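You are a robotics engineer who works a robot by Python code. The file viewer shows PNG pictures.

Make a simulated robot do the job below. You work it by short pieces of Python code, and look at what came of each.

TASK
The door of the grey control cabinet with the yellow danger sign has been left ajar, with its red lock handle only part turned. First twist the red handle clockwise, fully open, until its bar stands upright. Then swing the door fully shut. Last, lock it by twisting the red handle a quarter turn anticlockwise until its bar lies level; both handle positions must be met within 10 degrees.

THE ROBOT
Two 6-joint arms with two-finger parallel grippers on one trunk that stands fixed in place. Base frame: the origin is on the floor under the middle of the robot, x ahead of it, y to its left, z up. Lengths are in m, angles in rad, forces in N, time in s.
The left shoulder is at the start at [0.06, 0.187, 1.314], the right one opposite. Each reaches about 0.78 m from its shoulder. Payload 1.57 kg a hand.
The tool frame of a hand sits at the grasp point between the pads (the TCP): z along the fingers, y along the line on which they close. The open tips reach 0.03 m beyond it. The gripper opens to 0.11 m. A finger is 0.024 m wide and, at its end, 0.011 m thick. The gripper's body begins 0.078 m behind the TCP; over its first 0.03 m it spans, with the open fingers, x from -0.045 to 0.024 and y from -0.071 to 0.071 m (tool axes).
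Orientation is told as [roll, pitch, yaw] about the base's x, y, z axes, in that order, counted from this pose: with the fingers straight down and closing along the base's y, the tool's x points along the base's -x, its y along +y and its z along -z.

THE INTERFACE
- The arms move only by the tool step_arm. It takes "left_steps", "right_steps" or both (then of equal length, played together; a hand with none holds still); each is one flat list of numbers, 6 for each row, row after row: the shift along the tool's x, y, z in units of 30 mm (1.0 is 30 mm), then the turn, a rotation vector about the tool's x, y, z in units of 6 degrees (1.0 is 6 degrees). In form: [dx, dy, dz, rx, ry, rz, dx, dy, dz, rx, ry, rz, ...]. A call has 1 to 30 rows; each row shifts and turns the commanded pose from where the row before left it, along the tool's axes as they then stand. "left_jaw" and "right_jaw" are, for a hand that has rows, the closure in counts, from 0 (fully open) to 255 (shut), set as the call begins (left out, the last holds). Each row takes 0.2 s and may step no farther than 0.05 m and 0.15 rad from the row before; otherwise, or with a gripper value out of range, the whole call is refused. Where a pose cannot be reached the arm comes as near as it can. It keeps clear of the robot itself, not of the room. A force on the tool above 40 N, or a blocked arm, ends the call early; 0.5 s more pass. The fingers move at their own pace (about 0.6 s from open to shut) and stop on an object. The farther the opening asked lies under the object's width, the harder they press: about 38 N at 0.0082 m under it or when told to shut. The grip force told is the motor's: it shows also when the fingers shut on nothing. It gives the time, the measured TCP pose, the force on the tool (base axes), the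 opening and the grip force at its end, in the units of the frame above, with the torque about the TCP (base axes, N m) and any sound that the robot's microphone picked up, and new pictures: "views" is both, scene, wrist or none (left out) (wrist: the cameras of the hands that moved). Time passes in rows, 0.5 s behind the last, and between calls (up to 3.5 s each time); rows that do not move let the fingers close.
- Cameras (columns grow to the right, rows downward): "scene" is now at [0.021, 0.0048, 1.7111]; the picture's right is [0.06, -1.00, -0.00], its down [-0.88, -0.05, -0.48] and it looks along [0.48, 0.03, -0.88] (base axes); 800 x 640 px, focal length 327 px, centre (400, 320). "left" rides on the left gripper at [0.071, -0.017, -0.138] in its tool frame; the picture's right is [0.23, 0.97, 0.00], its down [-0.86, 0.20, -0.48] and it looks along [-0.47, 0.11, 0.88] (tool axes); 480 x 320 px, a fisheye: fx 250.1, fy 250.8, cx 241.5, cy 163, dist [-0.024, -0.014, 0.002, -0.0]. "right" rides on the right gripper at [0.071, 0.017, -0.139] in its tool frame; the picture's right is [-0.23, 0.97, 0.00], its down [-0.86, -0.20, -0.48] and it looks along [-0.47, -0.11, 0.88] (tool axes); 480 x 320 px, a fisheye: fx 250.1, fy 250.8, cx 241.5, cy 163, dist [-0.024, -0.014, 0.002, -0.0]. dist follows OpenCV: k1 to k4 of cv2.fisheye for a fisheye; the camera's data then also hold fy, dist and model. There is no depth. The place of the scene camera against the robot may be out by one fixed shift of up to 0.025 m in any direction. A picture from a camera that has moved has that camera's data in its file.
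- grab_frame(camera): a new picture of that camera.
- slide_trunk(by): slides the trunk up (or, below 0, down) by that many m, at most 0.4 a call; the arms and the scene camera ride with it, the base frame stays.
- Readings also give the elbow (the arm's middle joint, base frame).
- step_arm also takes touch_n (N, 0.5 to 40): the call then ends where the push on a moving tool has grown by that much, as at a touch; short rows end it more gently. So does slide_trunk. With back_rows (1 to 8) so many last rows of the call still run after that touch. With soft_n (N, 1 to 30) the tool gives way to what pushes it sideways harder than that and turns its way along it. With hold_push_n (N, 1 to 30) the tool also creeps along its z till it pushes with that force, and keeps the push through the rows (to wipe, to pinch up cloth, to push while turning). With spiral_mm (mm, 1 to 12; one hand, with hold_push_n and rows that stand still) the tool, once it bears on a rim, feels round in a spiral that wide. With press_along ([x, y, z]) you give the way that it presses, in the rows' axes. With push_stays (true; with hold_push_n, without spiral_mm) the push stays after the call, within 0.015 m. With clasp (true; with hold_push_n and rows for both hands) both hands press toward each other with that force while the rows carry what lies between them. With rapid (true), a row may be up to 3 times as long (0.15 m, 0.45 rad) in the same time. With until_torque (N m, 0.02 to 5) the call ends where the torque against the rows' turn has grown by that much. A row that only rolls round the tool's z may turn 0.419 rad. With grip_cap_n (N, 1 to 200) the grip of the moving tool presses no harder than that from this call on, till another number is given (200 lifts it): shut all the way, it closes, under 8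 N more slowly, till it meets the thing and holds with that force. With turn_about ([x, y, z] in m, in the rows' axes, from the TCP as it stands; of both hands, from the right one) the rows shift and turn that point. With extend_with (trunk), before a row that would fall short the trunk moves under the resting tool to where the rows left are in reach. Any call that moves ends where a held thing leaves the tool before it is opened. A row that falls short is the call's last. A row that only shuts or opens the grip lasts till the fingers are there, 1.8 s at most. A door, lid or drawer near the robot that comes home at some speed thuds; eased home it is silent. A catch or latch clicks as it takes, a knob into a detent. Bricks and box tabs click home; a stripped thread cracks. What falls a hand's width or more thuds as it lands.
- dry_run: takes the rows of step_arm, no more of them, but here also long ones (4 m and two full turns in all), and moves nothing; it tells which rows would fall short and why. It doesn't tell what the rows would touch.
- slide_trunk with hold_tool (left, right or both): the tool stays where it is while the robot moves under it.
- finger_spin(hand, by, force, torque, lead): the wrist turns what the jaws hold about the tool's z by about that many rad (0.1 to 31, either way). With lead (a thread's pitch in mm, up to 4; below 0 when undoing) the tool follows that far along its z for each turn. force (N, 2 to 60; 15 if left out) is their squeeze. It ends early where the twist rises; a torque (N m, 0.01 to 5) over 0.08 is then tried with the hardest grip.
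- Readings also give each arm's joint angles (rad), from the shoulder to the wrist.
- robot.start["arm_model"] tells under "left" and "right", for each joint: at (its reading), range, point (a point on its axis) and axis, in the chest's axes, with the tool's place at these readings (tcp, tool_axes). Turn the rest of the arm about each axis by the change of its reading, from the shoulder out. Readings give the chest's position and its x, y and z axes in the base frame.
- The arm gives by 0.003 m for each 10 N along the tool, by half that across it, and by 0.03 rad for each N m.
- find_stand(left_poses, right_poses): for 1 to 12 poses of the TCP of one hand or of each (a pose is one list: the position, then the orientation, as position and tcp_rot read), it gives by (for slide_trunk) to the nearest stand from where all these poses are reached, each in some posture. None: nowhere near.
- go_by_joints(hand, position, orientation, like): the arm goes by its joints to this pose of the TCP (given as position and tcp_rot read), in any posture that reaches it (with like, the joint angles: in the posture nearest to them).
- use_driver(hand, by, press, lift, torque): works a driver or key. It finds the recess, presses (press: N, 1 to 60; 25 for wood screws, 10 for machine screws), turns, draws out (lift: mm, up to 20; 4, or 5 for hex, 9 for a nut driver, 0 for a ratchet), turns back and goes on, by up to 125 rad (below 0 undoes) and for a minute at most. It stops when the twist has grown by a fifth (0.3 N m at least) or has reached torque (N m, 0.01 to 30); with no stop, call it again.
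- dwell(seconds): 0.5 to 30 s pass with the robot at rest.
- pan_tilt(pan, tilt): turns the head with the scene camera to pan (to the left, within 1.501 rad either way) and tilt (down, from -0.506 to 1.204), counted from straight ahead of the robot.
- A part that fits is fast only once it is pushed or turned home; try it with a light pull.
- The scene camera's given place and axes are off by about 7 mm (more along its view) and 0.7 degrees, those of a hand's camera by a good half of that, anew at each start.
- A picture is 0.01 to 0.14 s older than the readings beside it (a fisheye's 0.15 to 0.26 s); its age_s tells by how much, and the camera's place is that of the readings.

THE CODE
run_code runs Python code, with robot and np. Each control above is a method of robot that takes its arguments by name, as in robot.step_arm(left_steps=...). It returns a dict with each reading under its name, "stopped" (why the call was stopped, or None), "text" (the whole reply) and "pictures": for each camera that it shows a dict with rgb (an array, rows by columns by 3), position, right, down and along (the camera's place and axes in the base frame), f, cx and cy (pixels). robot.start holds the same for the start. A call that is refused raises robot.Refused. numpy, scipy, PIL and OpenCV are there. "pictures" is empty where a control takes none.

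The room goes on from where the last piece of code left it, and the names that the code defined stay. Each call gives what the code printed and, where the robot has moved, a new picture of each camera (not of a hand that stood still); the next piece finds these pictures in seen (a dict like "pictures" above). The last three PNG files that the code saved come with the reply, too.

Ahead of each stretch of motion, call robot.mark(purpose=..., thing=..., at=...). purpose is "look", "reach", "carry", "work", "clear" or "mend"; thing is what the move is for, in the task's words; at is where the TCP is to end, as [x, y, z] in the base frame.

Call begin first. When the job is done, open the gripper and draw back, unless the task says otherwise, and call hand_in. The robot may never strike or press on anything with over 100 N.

Request:
begin()

```text
The code runs in /workdir/runs/start0.
clock: 0.0
left_position: [0.3207, 0.1242, 1.381]
left_tcp_rot: [-0.002, 0.0, 0.002]
left_force: [-0.5, -1.0, 0.2]
left_moment: [0.0, 0.03, -0.01]
left_finger_gap: 0.1097
left_grip_force: 0.0
left_joint angles: [-0.237, -0.063, 0.0, 1.674, 0.0, 1.531, 0.237]
left_elbow: [0.0756, 0.1856, 1.6014]
right_position: [0.3094, -0.1513, 1.4092]
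right_tcp_rot: [0.0, -0.001, 0.0]
right_force: [0.3, -0.2, -0.4]
right_moment: [0.0, 0.01, -0.01]
right_finger_gap: 0.1103
right_grip_force: 0.0
right_joint angles: [-0.143, -0.108, 0.0, 1.606, 0.0, 1.644, 0.143]
right_elbow: [0.0621, -0.1846, 1.602]
trunk travel left (down, up): [-0.842, 0.148]
chest position: [0.0005, -0.0004, 1.3138]
chest axes: [[1.0, 0.0004, -0.0002], [-0.0004, 1.0, 0.0001], [0.0002, -0.0001, 1.0]]
head pan, tilt: [0.061, 1.073]
at 0 s; pictures: scene, right, left
```

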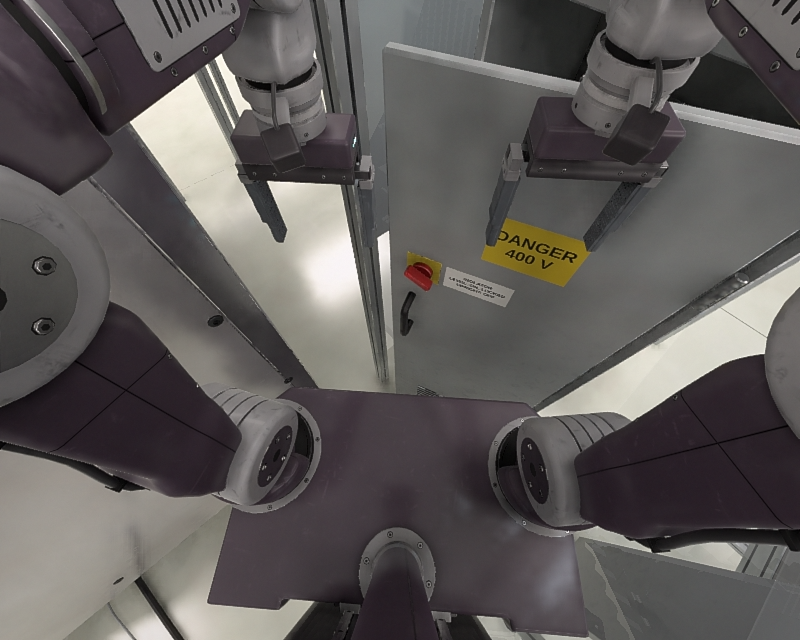

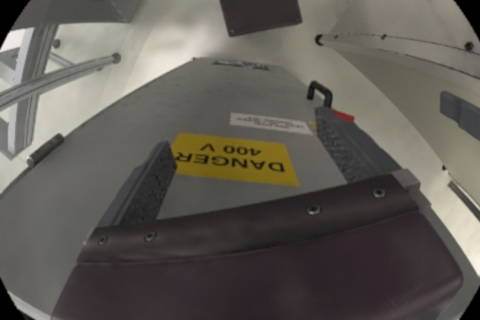

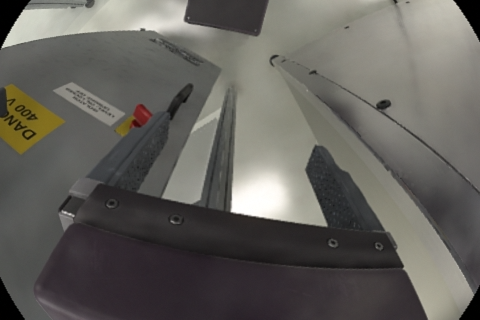

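```python
import numpy as np, cv2
from PIL import Image
S=robot.start
print(S.keys())
print(S['arm_model'])
for k,p in S['pictures'].items():
    print(k,{a:b for a,b in p.items() if a!='rgb'})
    Image.fromarray(p['rgb']).save(f's0_{k}.png')
def crop(p,x0,y0,x1,y1,s,name):
    im=p['rgb'] if isinstance(p,dict) else p
    c=cv2.resize(im[y0:y1,x0:x1],None,fx=s,fy=s,interpolation=cv2.INTER_CUBIC)
    Image.fromarray(c).save(name)
crop(S['pictures']['scene'],380,220,540,350,6,'c1.png')
crop(S['pictures']['left'],40,60,220,170,6,'c2.png')
crop(S['pictures']['right'],200,60,380,200,6,'c3.png')
```

```text
dict_keys(['stopped', 'text', 'clock', 'left_position', 'left_tcp_rot', 'left_force', 'left_moment', 'left_finger_gap', 'left_grip_force', 'left_joint angles', 'left_elbow', 'right_position', 'right_tcp_rot', 'right_force', 'right_moment', 'right_finger_gap', 'right_grip_force', 'right_joint angles', 'right_elbow', 'trunk travel left (down, up)', 'chest position', 'chest axes', 'head pan, tilt', 'pictures', 'arm_model'])
{'left': {'at': [-0.23771, -0.06248, 0.0, 1.67342, 0.0, 1.53065, 0.23806], 'range': [[-2.25147, 2.25147], [-0.31416, 2.70526], [0.0, 0.0], [0.03491, 2.56563], [-2.86234, 2.86234], [-0.95993, 2.00713], [-3.00197, 3.00197]], 'point': [[0.0597, 0.1874, -0.0997], [0.0597, 0.1874, 0.0003], [0.0545, 0.1887, 0.0859], [0.0747, 0.1838, 0.2876], [0.1541, 0.1646, 0.3177], [0.3201, 0.1244, 0.3109], [0.3201, 0.1244, 0.2409]], 'axis': [[-0.0002, 0.0001, 1.0], [0.2354, 0.9719, 0.0], [0.0, 0.0, 0.0], [0.2354, 0.9719, 0.0], [-0.9711, 0.2352, 0.0399], [0.2354, 0.9719, 0.0], [-0.0002, 0.0, 1.0]], 'slides': [False, False, False, False, False, False, False], 'tcp': [0.3201, 0.1244, 0.0679], 'tool_axes': [[-1.0, -0.0004, -0.0002], [-0.0004, 1.0, 0.0], [0.0002, 0.0, -1.0]]}, 'right':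 {'at': [-0.14294, -0.10751, 0.0, 1.60588, 0.0, 1.6434, 0.14259], 'range': [[-2.25147, 2.25147], [-0.31416, 2.70526], [0.0, 0.0], [0.03491, 2.56563], [-2.86234, 2.86234], [-0.95993, 2.00713], [-3.00197, 3.00197]], 'point': [[0.0597, -0.1873, -0.0996], [0.0597, -0.1873, 0.0004], [0.0506, -0.1886, 0.0856], [0.0622, -0.1869, 0.288], [0.1391, -0.1758, 0.3271], [0.3078, -0.1515, 0.3395], [0.3079, -0.1515, 0.2695]], 'axis': [[0.0002, -0.0001, -1.0], [-0.1425, 0.9898, -0.0001], [0.0, 0.0, 0.0], [-0.1425, 0.9898, -0.0001], [0.9872, 0.1422, 0.0727], [-0.1425, 0.9898, -0.0001], [0.0002, -0.0001, -1.0]], 'slides': [False, False, False, False, False, False, False], 'tcp': [0.3079, -0.1516, 0.0965], 'tool_axes': [[-1.0, -0.0004, -0.0002], [-0.0004, 1.0, -0.0001], [0.0002, -0.0001, -1.0]]}}
scene {'position': array([0.021 , 0.0048, 1.7111]), 'right': array([ 6.120e-02, -9.981e-01, -1.000e-04]), 'down': array([-0.8769, -0.0537, -0.4777]), 'along': array([ 0.4768,  0.0293, -0.8785]), 'f': 326.9, 'cx': 400.0, 'cy': 320.0, 'age_s': 0.075}
right {'position': array([ 0.2383, -0.1348,  1.547 ]), 'right': array([ 2.255e-01,  9.742e-01, -3.000e-04]), 'down': array([ 0.8558, -0.1979,  0.478 ]), 'along': array([ 0.4657, -0.1081, -0.8784]), 'f': 250.1, 'cx': 241.5, 'cy': 163.0, 'fy': 250.8, 'dist': array([-0.024, -0.014,  0.002, -0.   ]), 'model': 'fisheye', 'age_s': 0.194}
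left {'position': array([0.2493, 0.1079, 1.5203]), 'right': array([-2.275e-01,  9.738e-01, -1.000e-04]), 'down': array([0.8549, 0.1997, 0.479 ]), 'along': array([ 0.4664,  0.1089, -0.8779]), 'f': 250.1, 'cx': 241.5, 'cy': 163.0, 'fy': 250.8, 'dist': array([-0.024, -0.014,  0.002, -0.   ]), 'model': 'fisheye', 'age_s': 0.223}
at 0 s; pictures: c1.png, c2.png, c3.png
```

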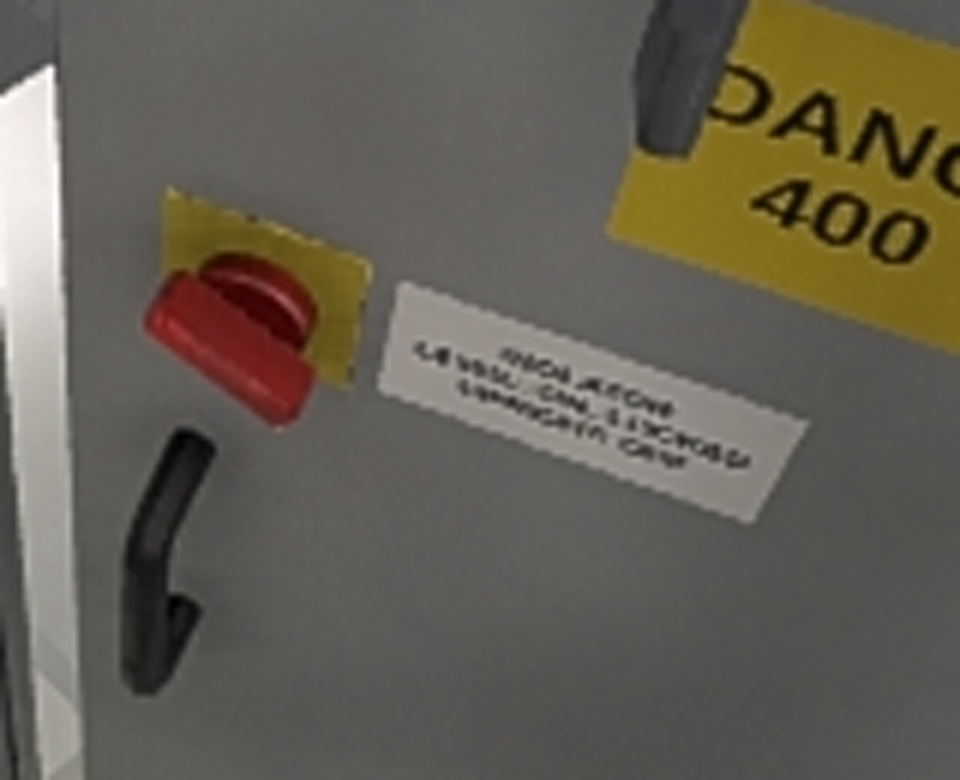

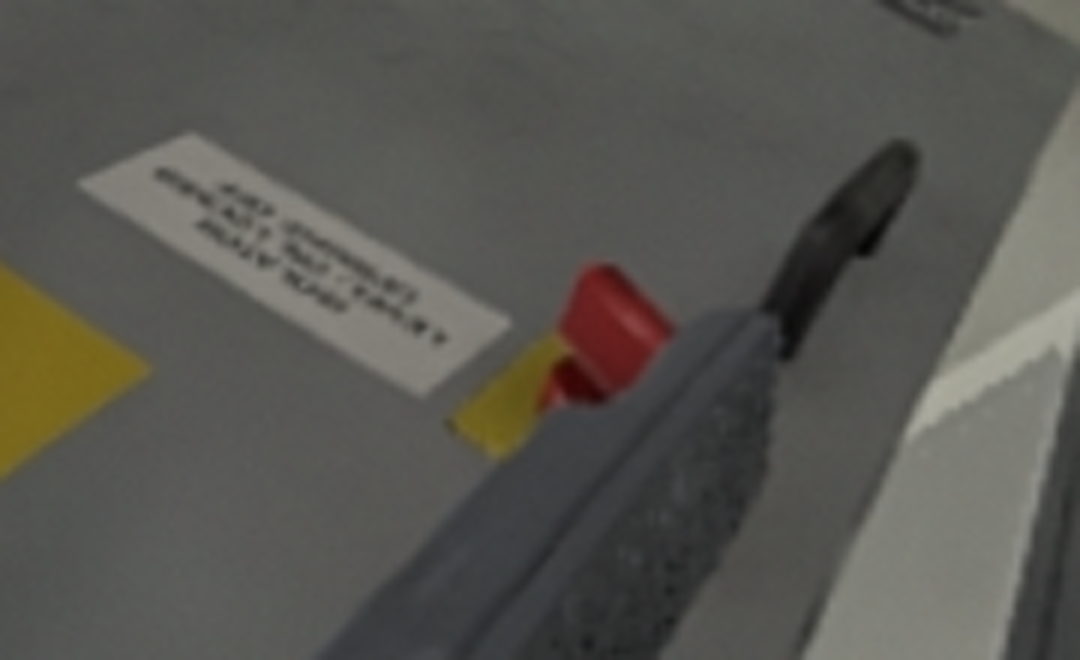

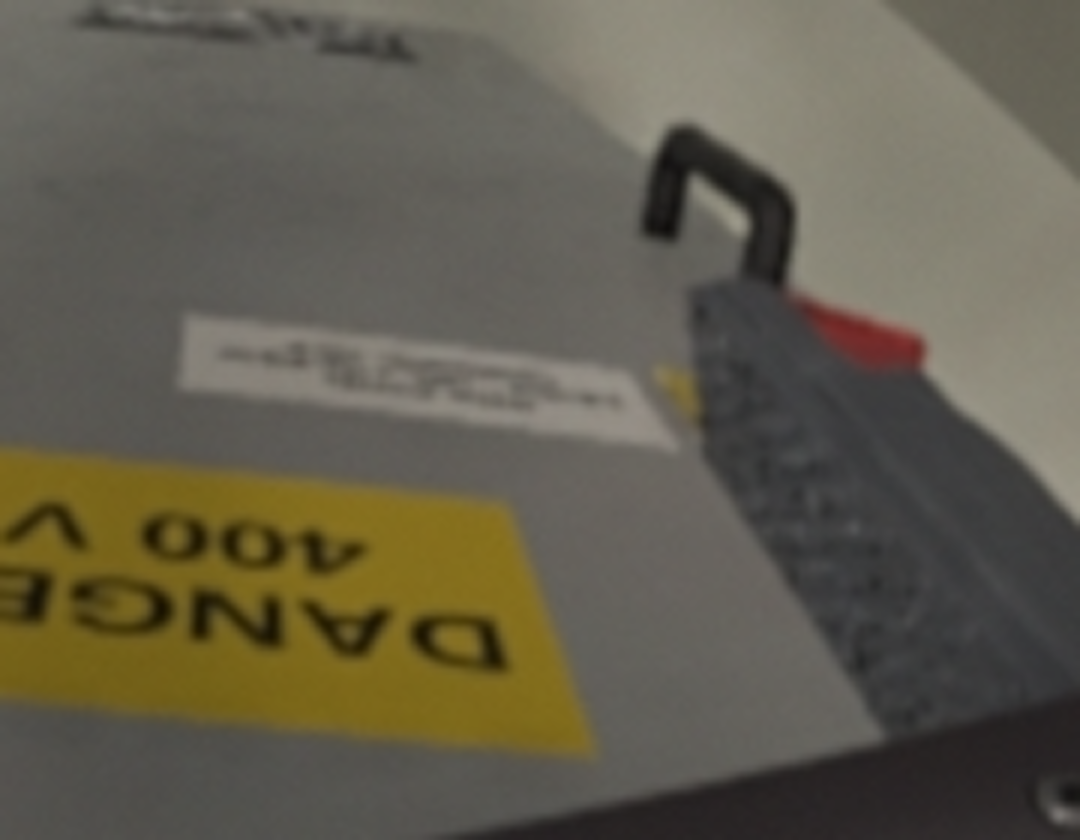

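```python
def ray(p,u,v):
    if p.get('model')=='fisheye':
        K=np.array([[p['f'],0,p['cx']],[0,p['fy'],p['cy']],[0,0,1.]])
        xd=(u-p['cx'])/p['f']; yd=(v-p['cy'])/p['fy']; td=np.hypot(xd,yd); k=p['dist']; t=td
        for _ in range(20):
            t=td/(1+k[0]*t**2+k[1]*t**4+k[2]*t**6+k[3]*t**8)
        d=np.array([np.sin(t)*xd/max(td,1e-9),np.sin(t)*yd/max(td,1e-9),np.cos(t)])
    else:
        d=np.array([(u-p['cx'])/p['f'],(v-p['cy'])/p['f'],1.])
    d=d[0]*np.array(p['right'])+d[1]*np.array(p['down'])+d[2]*np.array(p['along'])
    return np.array(p['position']),d/np.linalg.norm(d)
def proj(p,X):
    X=np.asarray(X,float)-p['position']
    x,y,z=X@p['right'],X@p['down'],X@p['along']
    if p.get('model')=='fisheye':
        r=np.hypot(x,y); t=np.arctan2(r,z); k=p['dist']
        td=t*(1+k[0]*t**2+k[1]*t**4+k[2]*t**6+k[3]*t**8)
        return np.stack([p['cx']+p['f']*td*x/r,p['cy']+p['fy']*td*y/r],-1)
    return np.stack([p['cx']+p['f']*x/z,p['cy']+p['f']*y/z],-1)
def tri(rs):
    A=np.zeros((3,3));b=np.zeros(3)
    for o,d in rs:
        M=np.eye(3)-np.outer(d,d);A+=M;b+=M@o
    X=np.linalg.solve(A,b)
    return X,[round(float(np.linalg.norm(np.cross(X-o,d))),4) for o,d in rs]
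def un(x0,y0,s,X,Y): return (x0+(X+.5)/s-.5,y0+(Y+.5)/s-.5)
P=S['pictures']
sc=lambda X,Y:ray(P['scene'],*un(380,220,6,X,Y))
lc=lambda X,Y:ray(P['left'],*un(40,60,6,X,Y))
rc=lambda X,Y:ray(P['right'],*un(200,60,6,X,Y))
F={'TL':[(400,282),(425,398),(682,452)],'BL':[(378,390),(512,322),(630,370)],'BR':[(753,523),(192,131),(186,314)],'TR':[(810,422),(76,183),(178,387)],'sBL':[(608,233),(152,370),(508,500)]}
np.set_printoptions(precision=4,suppress=True)
for k,(a,b,c) in F.items():
    print(k,tri([sc(*a),lc(*b),rc(*c)]),tri([lc(*b),rc(*c)]))
crop(P['scene'],300,0,800,440,2,'c1.png')
crop(P['left'],0,0,480,320,2.5,'c2.png')
crop(P['right'],0,0,480,320,2.5,'c3.png')
```

```text
TL (array([ 0.4008, -0.0579,  1.2116]), [0.0099, 0.0053, 0.0069]) (array([ 0.4012, -0.0586,  1.1995]), [0.0015, 0.0015])
BL (array([ 0.398 , -0.0578,  1.1577]), [0.009, 0.0047, 0.0073]) (array([ 0.3989, -0.059 ,  1.1437]), [0.0021, 0.0021])
BR (array([ 0.3559, -0.1779,  1.1549]), [0.0087, 0.0057, 0.0057]) (array([ 0.3558, -0.1806,  1.1415]), [0.0018, 0.0018])
TR (array([ 0.357 , -0.1785,  1.2117]), [0.0093, 0.0058, 0.0057]) (array([ 0.3566, -0.1804,  1.2004]), [0.0017, 0.0017])
sBL (array([ 0.3817, -0.1092,  1.262 ]), [0.0108, 0.0057, 0.0075]) (array([ 0.3813, -0.1099,  1.2513]), [0.0024, 0.0024])
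at 0 s; pictures: c1.png, c2.png, c3.png
```

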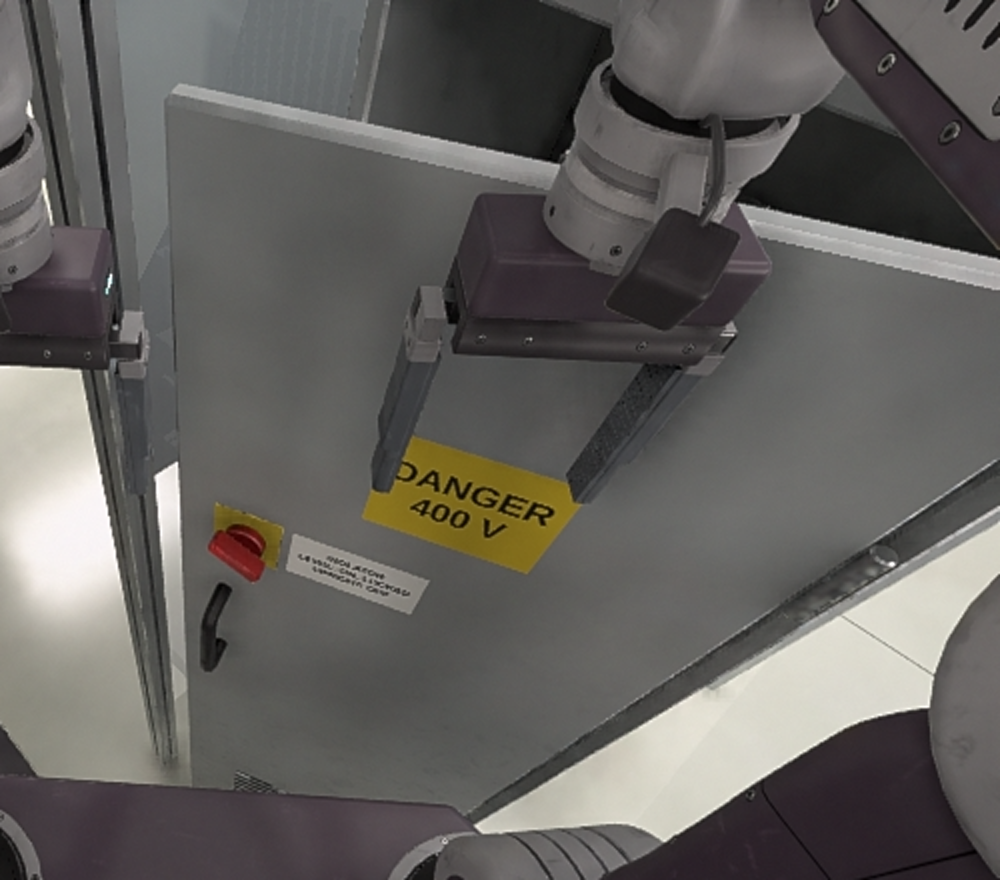

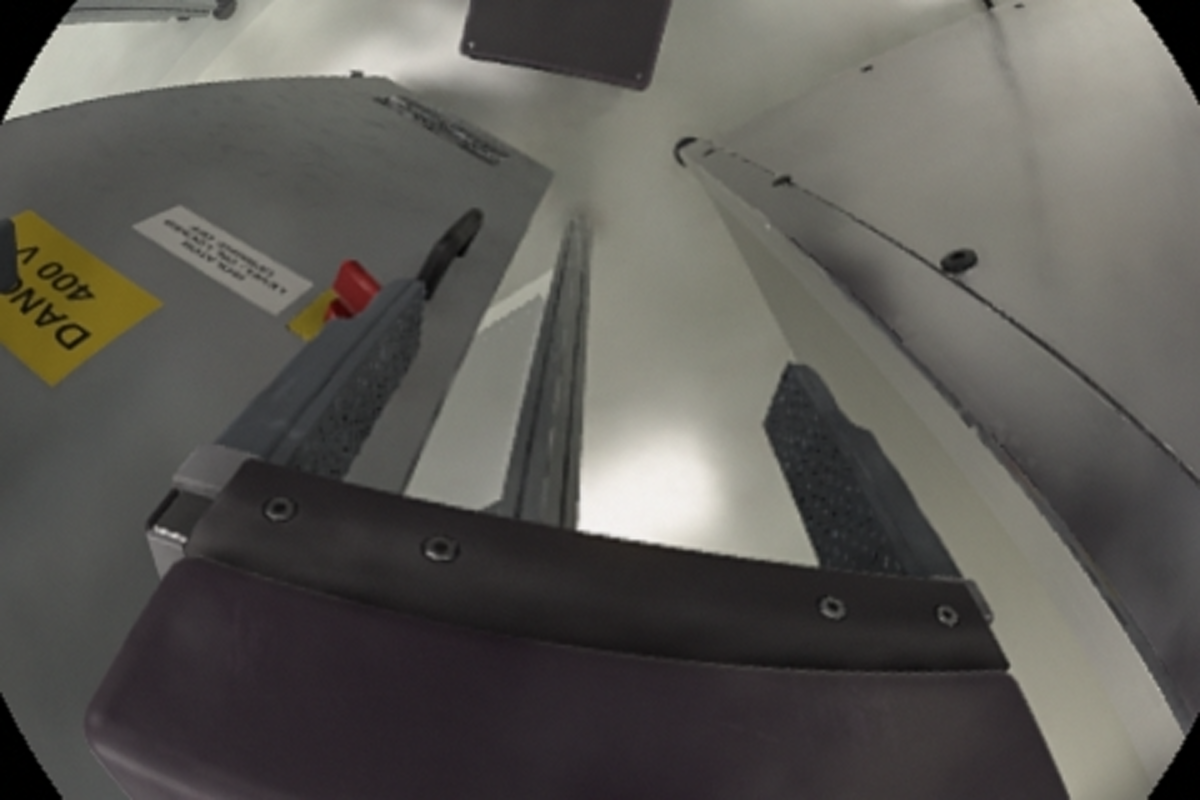

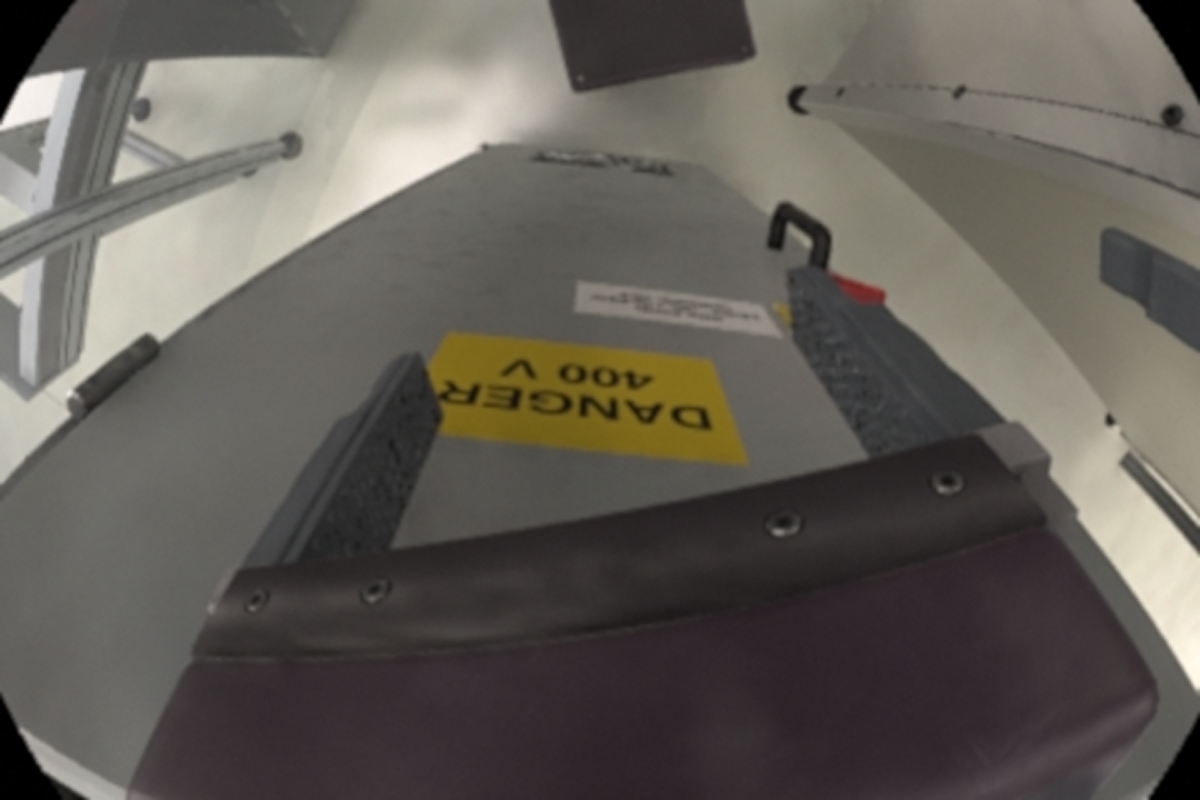

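```python
robot.mark(purpose="look",thing="control cabinet door",at=list(S['right_position']))
r1=robot.pan_tilt(pan=-0.45,tilt=0.65)
print(r1['text'])
H1=r1['pictures']['scene']
print({a:b for a,b in H1.items() if a!='rgb'})
crop(H1,0,0,800,640,1.6,'c1.png')
```

```text
clock: 1.3
left_position: [0.3207, 0.1241, 1.381]
left_tcp_rot: [-0.002, 0.0, 0.002]
left_force: [-0.5, 0.0, -0.6]
left_moment: [0.02, 0.01, 0.0]
left_finger_gap: 0.1097
left_grip_force: 0.1
left_joint angles: [-0.237, -0.063, 0.0, 1.674, 0.0, 1.531, 0.237]
left_elbow: [0.0756, 0.1856, 1.6014]
right_position: [0.3093, -0.1514, 1.4092]
right_tcp_rot: [0.0, -0.001, 0.0]
right_force: [-0.1, -0.7, 0.1]
right_moment: [0.01, 0.04, -0.03]
right_finger_gap: 0.1103
right_grip_force: 0.0
right_joint angles: [-0.143, -0.108, 0.0, 1.606, 0.0, 1.644, 0.143]
right_elbow: [0.0621, -0.1846, 1.602]
trunk travel left (down, up): [-0.842, 0.148]
chest position: [0.0005, -0.0003, 1.3138]
chest axes: [[1.0, 0.0, -0.0002], [0.0, 1.0, 0.0], [0.0002, 0.0, 1.0]]
head pan, tilt: [-0.45, 0.649]
{'position': array([ 0.0423, -0.0493,  1.7528]), 'right': array([-0.4351, -0.9004,  0.0001]), 'down': array([-0.5444,  0.263 , -0.7965]), 'along': array([ 0.7172, -0.3466, -0.6046]), 'f': 326.9, 'cx': 400.0, 'cy': 320.0, 'age_s': 0.087}
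at 1 s; pictures: scene, c1.png
```

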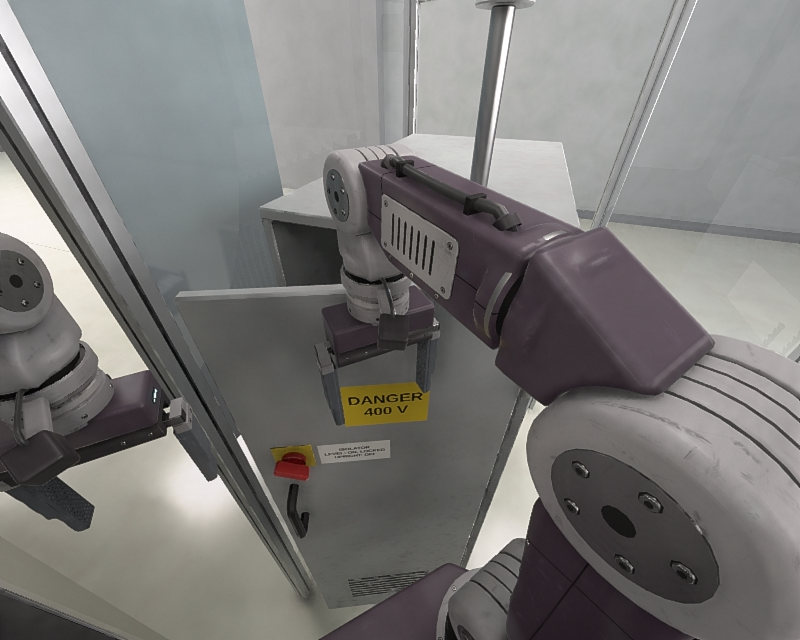

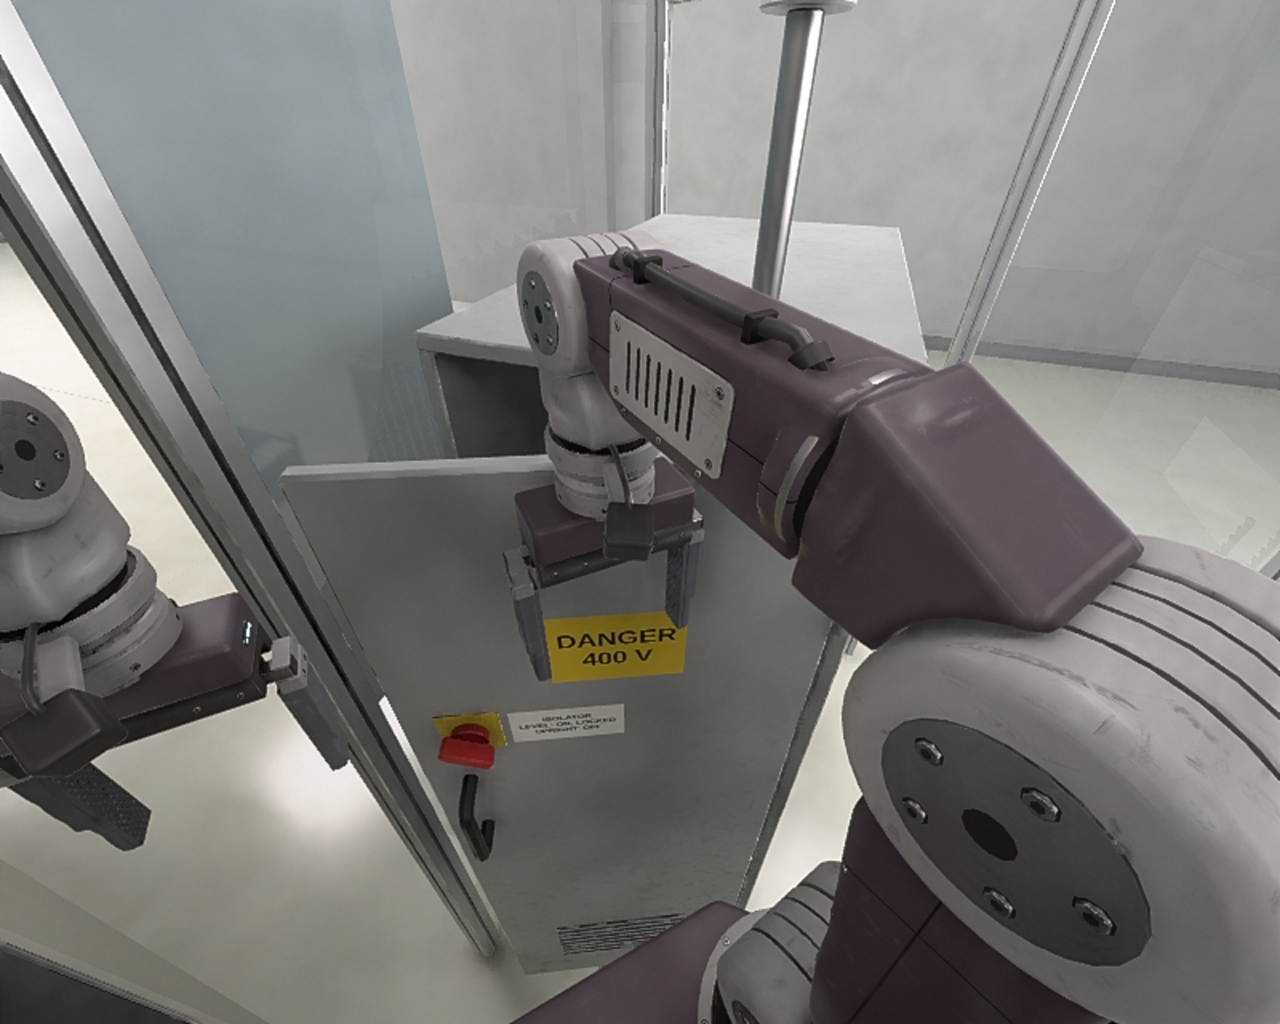

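```python
crop(H1,250,370,450,550,5,'c1.png')
crop(H1,150,180,370,320,5,'c2.png')
crop(P['scene'],220,130,680,300,3,'c3.png')
def plane_hit(r,n,p0):
    o,d=r; n=np.array(n,float); return o+d*((np.array(p0)-o)@n)/(d@n)
n0=np.array([-0.943,0.333,0]); p0=np.array([0.399,-0.058,1.18])
print('door TL',plane_hit(ray(P['scene'],383,48),n0,p0),plane_hit(ray(H1,176,298),n0,p0))
print('hinge',plane_hit(ray(P['scene'],741,278),n0,p0))
print('hinge',tri([ray(P['scene'],741,278),ray(P['right'],30,161)]))
for z in (1.46,1.48,1.5):
  print(z,[plane_hit(ray(H1,*uv),[0,0,1],[0,0,z]) for uv in [(260,207),(416,134),(561,142),(332,216),(579,226)]])
print('post',plane_hit(ray(P['scene'],384,381),[0,0,1],[0,0,0]),plane_hit(ray(H1,306,595),[0,0,1],[0,0,0]),plane_hit(ray(P['left'],231,85),[0,0,1],[0,0,0]))
print('left thing',plane_hit(ray(P['left'],274,60),[0,0,1],[0,0,0]),plane_hit(ray(P['right'],319,39),[0,0,1],[0,0,0]))
```

```text
door TL [0.4365 0.0483 1.545 ] [0.4354 0.0451 1.5469]
hinge [ 0.2803 -0.3941  1.3867]
hinge (array([ 0.2775, -0.3872,  1.3806]), [0.0093, 0.0093])
1.46 [array([ 1.013 , -0.0954,  1.46  ]), array([ 1.9872, -1.0942,  1.46  ]), array([ 1.4122, -1.6487,  1.46  ]), array([ 0.86  , -0.2519,  1.46  ]), array([ 0.5378, -0.763 ,  1.46  ])]
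1.48 [array([ 0.9467, -0.0923,  1.48  ]), array([ 1.8543, -1.0229,  1.48  ]), array([ 1.3186, -1.5395,  1.48  ]), array([ 0.8042, -0.238 ,  1.48  ]), array([ 0.504 , -0.7142,  1.48  ])]
1.5 [array([ 0.8804, -0.0891,  1.5   ]), array([ 1.7215, -0.9515,  1.5   ]), array([ 1.2251, -1.4302,  1.5   ]), array([ 0.7483, -0.2242,  1.5   ]), array([ 0.4701, -0.6655,  1.5   ])]
post [0.5695 0.1253 0.    ] [0.5708 0.1344 0.    ] [0.5447 0.111  0.    ]
left thing [0.3303 0.3266 0.    ] [0.3203 0.3362 0.    ]
at 1 s; pictures: c1.png, c2.png, c3.png
```

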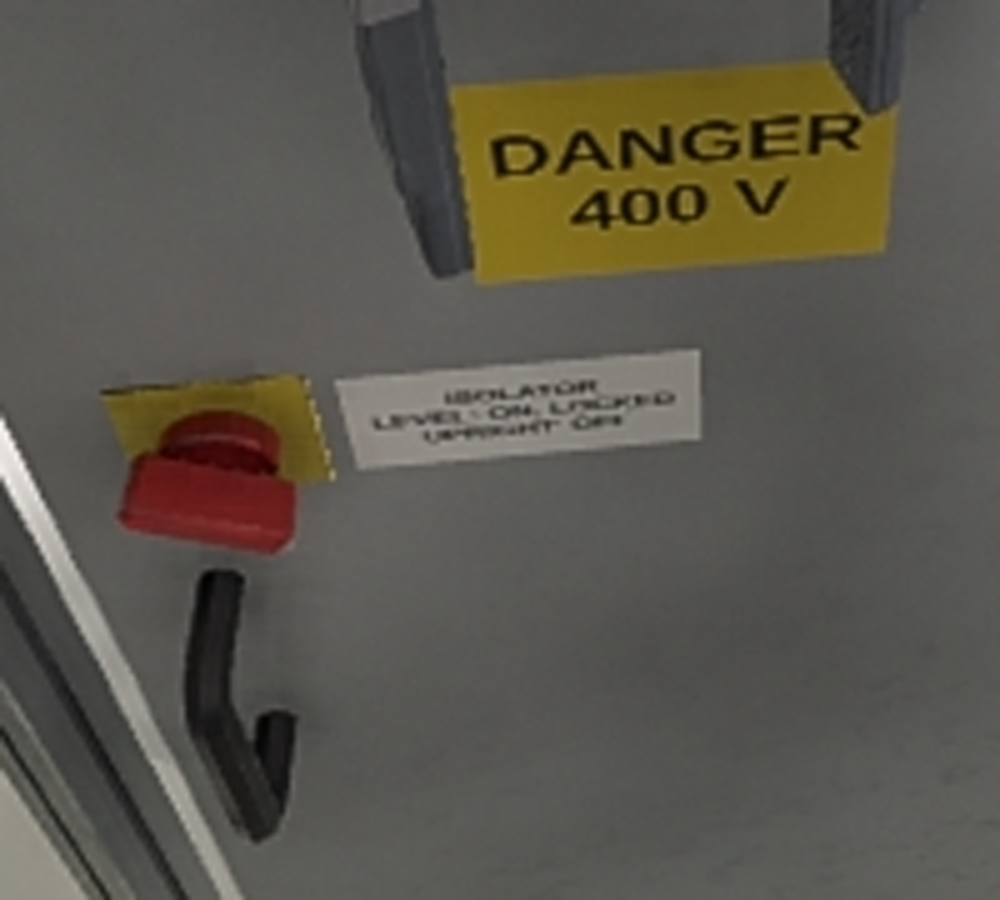

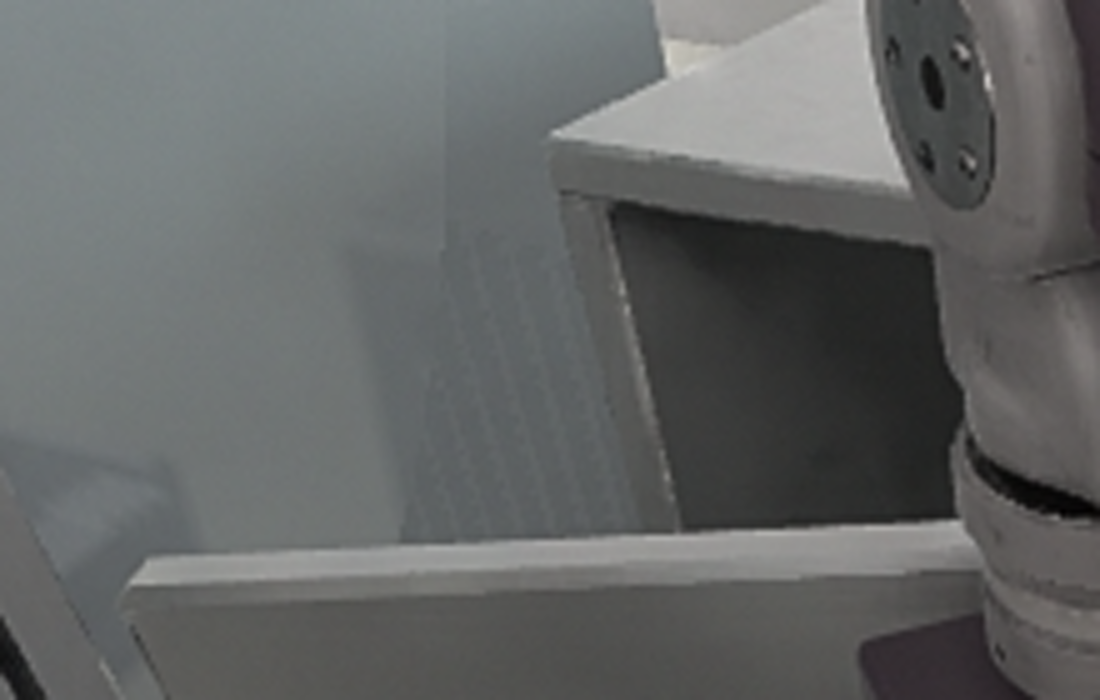

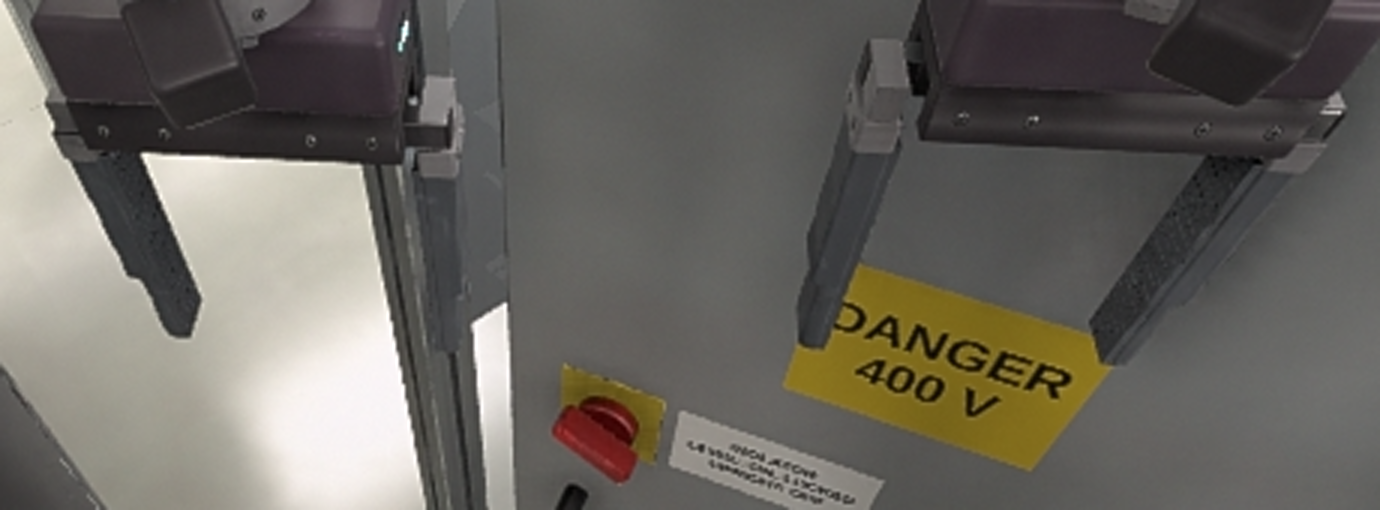

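```python
from scipy.spatial.transform import Rotation as Rot
from scipy.optimize import least_squares
R0=np.diag([-1.,1,-1])
def rpy2R(r): return Rot.from_euler('xyz',r).as_matrix()@R0
def R2rpy(R): return Rot.from_matrix(R@R0.T).as_euler('xyz')
def corr(p,c,shift=np.zeros(3)):
    q={k:v for k,v in p.items()}
    A=np.array([p['right'],p['down'],p['along']]).T
    U,_,Vt=np.linalg.svd(A);A=U@Vt
    B=A@Rot.from_rotvec(c[3:6]).as_matrix()
    q['position']=np.array(p['position'])+A@c[:3]+shift
    q['right'],q['down'],q['along']=B.T
    return q
a=lambda X,Y:un(380,220,6,X,Y); b=lambda X,Y:un(40,60,6,X,Y); c_=lambda X,Y:un(200,60,6,X,Y); h=lambda X,Y:un(250,370,5,X,Y)
a3=lambda X,Y:un(220,130,3,X,Y); f25=lambda X,Y:un(0,0,2.5,X,Y); h2=lambda X,Y:un(150,180,5,X,Y)
OBS=[]
for k,(p,q,r) in F.items():
    OBS+= [('s0',k,a(*p)),('l0',k,b(*q)),('r0',k,c_(*r))]
OBS+=[('h1','TL',h(334,381)),('h1','TR',h(699,349)),('h1','BR',h(701,438)),('h1','BL',h(360,470)),('h1','sBL',h(478,285)),('h1','sBR',h(884,249)),
('s0','sBR',a3(1032,470)),('r0','sBR',f25(448,332)),('r0','sTL',c_(598,757)),('l0','sTL',f25(53,386)),
('s0','pTL',a(164,187)),('s0','pTR',a(374,261)),('s0','pBR',a(353,392)),('h1','pTL',h(102,392)),('h1','pTR',h(306,375)),('h1','pBR',h(336,482)),('l0','pTR',b(444,426)),
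('s0','dTL',un(300,0,2,166,97)),('h1','dTL',h2(125,612))]
for i,uv in enumerate([(372,144),(311,140),(164,134),(103,131)]): OBS.append(('s0',f'L{i}',a3(*uv)))
for i,uv in enumerate([(1274,133),(1203,130),(1032,122),(962,119)]): OBS.append(('s0',f'R{i}',a3(*uv)))
for i,uv in enumerate([(280,508),(440,548),(832,607),(947,615)]): OBS.append(('l0',f'L{i}',f25(*uv)))
for i,uv in enumerate([(257,600),(375,591),(783,523),(946,483)]): OBS.append(('r0',f'R{i}',f25(*uv)))
OBS+=[('l0','b0',f25(471,44)),('l0','b1',f25(639,76)),('r0','b0',f25(581,79)),('r0','b1',f25(745,47)),('l0','dBL',f25(553,174)),('r0','dBL',c_(490,36)),('h1','dBL',un(0,0,1.6,526,974))]
TL_=(np.array(S['left_position']),rpy2R(S['left_tcp_rot']));TR_=(np.array(S['right_position']),rpy2R(S['right_tcp_rot']))
def model(x):
    cs,cl,cr,sh=x[0:6],x[6:12],x[12:18],x[18:21]
    th,d=x[21:23]; u=np.array([np.cos(th),np.sin(th),0]); n=np.array([np.sin(th),-np.cos(th),0]); Z=np.array([0,0,1.])
    D=lambda s,z,o=0:n*(d-o)+u*s+Z*z
    l=x[23:27];s=x[27:31];p=x[31:35];dd=x[35:38];sw=x[38:42];bb=x[42:45]
    pts={'TL':D(l[0],l[2]),'TR':D(l[1],l[2]),'BL':D(l[0],l[3]),'BR':D(l[1],l[3]),'sTL':D(s[0],s[2]),'sBL':D(s[0],s[3]),'sBR':D(s[1],s[3]),
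    'pTL':D(p[0],p[2],.001),'pTR':D(p[1],p[2],.001),'pBR':D(p[1],p[3],.001),'pBL':D(p[0],p[3],.001),'dTL':D(dd[0],dd[1]),'dBL':D(dd[0],dd[2]),
    'b0':np.array([bb[0],-bb[1],bb[2]]),'b1':np.array([bb[0],bb[1],bb[2]])}
    for i,y in enumerate([-sw[2],-sw[3],sw[3],sw[2]]):
        v=np.array([sw[0],y,sw[1]]); pts[f'L{i}']=TL_[0]+TL_[1]@v; pts[f'R{i}']=TR_[0]+TR_[1]@v
    cams={'s0':corr(P['scene'],cs,sh),'h1':corr(H1,cs,sh),'l0':corr(P['left'],cl),'r0':corr(P['right'],cr)}
    return pts,cams
sig=np.r_[[.004,.004,.007],[.007]*3,[.0025,.0025,.004],[.004]*3,[.0025,.0025,.004],[.004]*3,[.012]*3]
def res(x):
    pts,cams=model(x)
    r=[(proj(cams[c],pts[k])-np.array(uv))/(1.5 if k[0]=='d' else .5) for c,k,uv in OBS]
    return np.r_[np.concatenate(r),x[:21]/sig,(x[44]-0.02)/0.02]
x0=np.r_[np.zeros(21),1.23,0.396,.078,-.052,1.2,1.143,.025,-.1,1.34,1.25,.17,.09,1.21,1.13,.19,1.545,.1,.024,-.085,.05,.028,.2,.1,.02]
sol=least_squares(res,x0,x_scale=0.01); X=sol.x
cov=np.linalg.inv(sol.jac.T@sol.jac); sd=np.sqrt(np.diag(cov))
print('cost',sol.cost,len(sol.fun)); print(X[:21].reshape(-1,3)); print(np.c_[X[21:],sd[21:]].T)
pts,cams=model(X)
for (c,k,uv),e in zip(OBS,sol.fun[:2*len(OBS)].reshape(-1,2)):
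    if np.abs(e).max()>1.5: print(c,k,e)
print({k:v for k,v in pts.items() if k[0] in 'pd'})
```

```text
cost 42.33175461783461 136
[[-0.0024  0.0023  0.0084]
 [-0.0127  0.001  -0.005 ]
 [-0.0015 -0.0021  0.0002]
 [-0.0037  0.012   0.0011]
 [ 0.      0.0015  0.001 ]
 [-0.0036 -0.0071  0.0014]
 [-0.0009 -0.003  -0.012 ]]
[[ 1.2227  0.4018  0.0818 -0.0503  1.1904  1.1291  0.0262 -0.116   1.3432
   1.2422  0.1624  0.0913  1.1976  1.1237  0.1984  1.5143  0.0724  0.0224
  -0.0851  0.0458  0.0252  0.1847  0.1892  0.1011]
 [ 0.0031  0.0021  0.0015  0.0015  0.0029  0.003   0.0014  0.0016  0.0027
   0.0028  0.0017  0.0015  0.0029  0.0033  0.0021  0.0028  0.0224  0.002
   0.0026  0.0002  0.0001  0.0037  0.0026  0.0164]]
r0 sBL [0.0077 1.5521]
l0 b0 [1.9028 0.5961]
l0 b1 [1.72   0.9603]
r0 b0 [-1.6241 -0.5479]
{'pTL': array([0.4322, 0.0159, 1.1976]), 'pTR': array([ 0.408 , -0.0509,  1.1976]), 'pBR': array([ 0.408 , -0.0509,  1.1237]), 'pBL': array([0.4322, 0.0159, 1.1237]), 'dTL': array([0.4454, 0.0494, 1.5143]), 'dBL': array([0.4454, 0.0494, 0.0724])}
at 1 s; pictures: none, as the robot has not moved
```

```python
th,d=X[21:23]; U=np.array([np.cos(th),np.sin(th),0]); N=np.array([np.sin(th),-np.cos(th),0]); Z=np.array([0,0,1.])
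C0=(pts['pTL']+pts['pBR'])/2+0.001*N
print('C0',C0,'N',N)
def redness(rgb):
    f=rgb.astype(float); return (f[...,0]-f[...,1])/(f[...,0]+f[...,1]+10)
def red_contour(p,thr=0.3,s=6):
    r=cv2.resize(redness(p['rgb']).astype(np.float32),None,fx=s,fy=s,interpolation=cv2.INTER_CUBIC)
    cs,_=cv2.findContours((r>thr).astype(np.uint8),cv2.RETR_EXTERNAL,cv2.CHAIN_APPROX_NONE)
    c=max(cs,key=cv2.contourArea)[:,0,:]
    return (c+.5)/s-.5
def handle_parts(C,N,ang,L,T,o0,o1,rh,oh):
    U=np.cross(Z,N); e=-U*np.cos(ang)-Z*np.sin(ang); f=np.cross(N,e)
    box=np.array([C+e*i*L/2+f*j*T/2-N*o for i in(-1,1) for j in(-1,1) for o in(o0,o1)])
    t=np.linspace(0,2*np.pi,40,endpoint=False)
    hub=np.array([C+rh*(U*np.cos(a)+Z*np.sin(a))-N*o for o in(0.002,oh) for a in t])
    return box,hub
def sdist(poly,q):
    hull=cv2.convexHull(poly.astype(np.float32))[:,0,:]
    idx=cv2.convexHull(poly.astype(np.float32),returnPoints=False)[:,0]; H=poly[idx]
    A=H;B=np.roll(H,-1,0);E=B-A;n=np.c_[E[:,1],-E[:,0]];n/=np.linalg.norm(n,axis=1)[:,None]+1e-12
    if ((H.mean(0)-A[0])@n[0])>0:n=-n
    return ((q[:,None,:]-A[None])*n[None]).sum(-1).max(1)
cont={k:red_contour(cams[k])[::4] for k in('s0','h1')}
cl=red_contour(cams['l0']); cl=cl[cl[:,1]<b(0,330)[1]][::3]; cont['l0']=cl
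cr=red_contour(cams['r0']); cr=cr[(cr[:,1]-c_(790,292)[1])<(cr[:,0]-c_(790,292)[0])*0.45][::3]; cont['r0']=cr
def r2(y):
    box,hub=handle_parts(C0,N,*y); out=[]
    for k,q in cont.items(): out.append(np.minimum(sdist(proj(cams[k],box),q),sdist(proj(cams[k],hub),q)))
    return np.concatenate(out)
s2=least_squares(r2,[0.4,.06,.016,.018,.045,.022,.012],x_scale=[.1]+[.003]*6,loss='soft_l1',f_scale=.4); print(s2.x,np.degrees(s2.x[0]),np.std(s2.fun))
def overlay(p,polys,x0,y0,x1,y1,s,name=None):
    im=cv2.resize(p['rgb'][y0:y1,x0:x1],None,fx=s,fy=s,interpolation=cv2.INTER_CUBIC).copy()
    for Q in polys:
        q=(proj(p,Q)-[x0,y0]+.5)*s-.5
        if len(Q)==8:
            for i in range(8):
                for j in(1,2,4):
                    if i&j==0: cv2.line(im,tuple(q[i].astype(int)),tuple(q[i|j].astype(int)),(0,255,0),1)
        else:
            for v in q: cv2.circle(im,tuple(v.astype(int)),2,(0,255,255),-1)
    if name: Image.fromarray(im).save(name)
    return im
parts=handle_parts(C0,N,*s2.x)
Image.fromarray(np.vstack([np.hstack([overlay(cams['s0'],parts,395,240,455,300,8),overlay(cams['h1'],parts,262,430,322,490,8)]),np.hstack([overlay(cams['l0'],parts,108,90,168,150,8),overlay(cams['r0'],parts,300,90,360,150,8)])])).save('c1.png')
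print('hinge',tri([ray(cams['s0'],742,278),ray(cams['r0'],30,161)]))
for z in (1.52,1.53,1.54):
  print(z,[plane_hit(ray(cams['h1'],*uv),Z,[0,0,z]) for uv in [h2(548,134),(416,134),(561,142),h2(890,190),(579,226)]])
print('post',[plane_hit(ray(cams[k],*uv),Z,[0,0,0]) for k,uv in [('s0',(384,381)),('h1',(306,595)),('l0',(231,85))]])
# vertical edges by their bearings
def vline(lst):
    rs=[]
    for k,uv in lst:
        o,dv=ray(cams[k],*uv); o=o.copy();o[2]=0;dv=dv.copy();dv[2]=0; rs.append((o,dv/np.linalg.norm(dv))); print('  ',k,o[:2],np.degrees(np.arctan2(dv[1],dv[0])))
    return tri(rs)
print('post left edge',vline([('s0',a3(365,168)),('l0',f25(578,525))]))
print('post right edge',vline([('s0',un(300,0,2,128,130)),('l0',f25(503,510))]))
print('frame left edge',vline([('s0',un(300,0,2,358,60)),('h1',h2(560,195))]))
```

```text
C0 [ 0.421  -0.0178  1.1607] N [ 0.94   -0.3411  0.    ]
[0.5591 0.0569 0.0103 0.015  0.0359 0.0198 0.0257] 32.032082390310386 0.3499907620117419
hinge (array([ 0.2785, -0.3955,  1.3657]), [0.0005, 0.0005])
1.52 [array([ 0.7276, -0.0819,  1.52  ]), array([ 1.3447, -0.7468,  1.52  ]), array([ 0.9818, -1.1414,  1.52  ]), array([ 0.6159, -0.184 ,  1.52  ]), array([ 0.3984, -0.5594,  1.52  ])]
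1.53 [array([ 0.6958, -0.0805,  1.53  ]), array([ 1.284 , -0.7144,  1.53  ]), array([ 0.9381, -1.0905,  1.53  ]), array([ 0.5893, -0.1779,  1.53  ]), array([ 0.382 , -0.5357,  1.53  ])]
1.54 [array([ 0.664 , -0.0791,  1.54  ]), array([ 1.2234, -0.6819,  1.54  ]), array([ 0.8944, -1.0396,  1.54  ]), array([ 0.5627, -0.1717,  1.54  ]), array([ 0.3656, -0.512 ,  1.54  ])]
post [array([0.5401, 0.1183, 0.    ]), array([0.5444, 0.1322, 0.    ]), array([0.5448, 0.1281, 0.    ])]
   s0 [0.022  0.0044] 15.793133918906674
   l0 [0.2479 0.106 ] 10.385289728253925
post left edge (array([0.6264, 0.1754, 0.    ]), [0.0, 0.0])
   s0 [0.022  0.0044] 9.128700262478768
   l0 [0.2479 0.106 ] -0.611700321419096
post right edge (array([0.6289, 0.1019, 0.    ]), [0.0, 0.0])
   s0 [0.022  0.0044] -7.223024769844622
   h1 [ 0.0473 -0.0524] -2.3678023317812773
frame left edge (array([ 0.6747, -0.0783,  0.    ]), [0.0, 0.0])
at 1 s; pictures: c1.png
```

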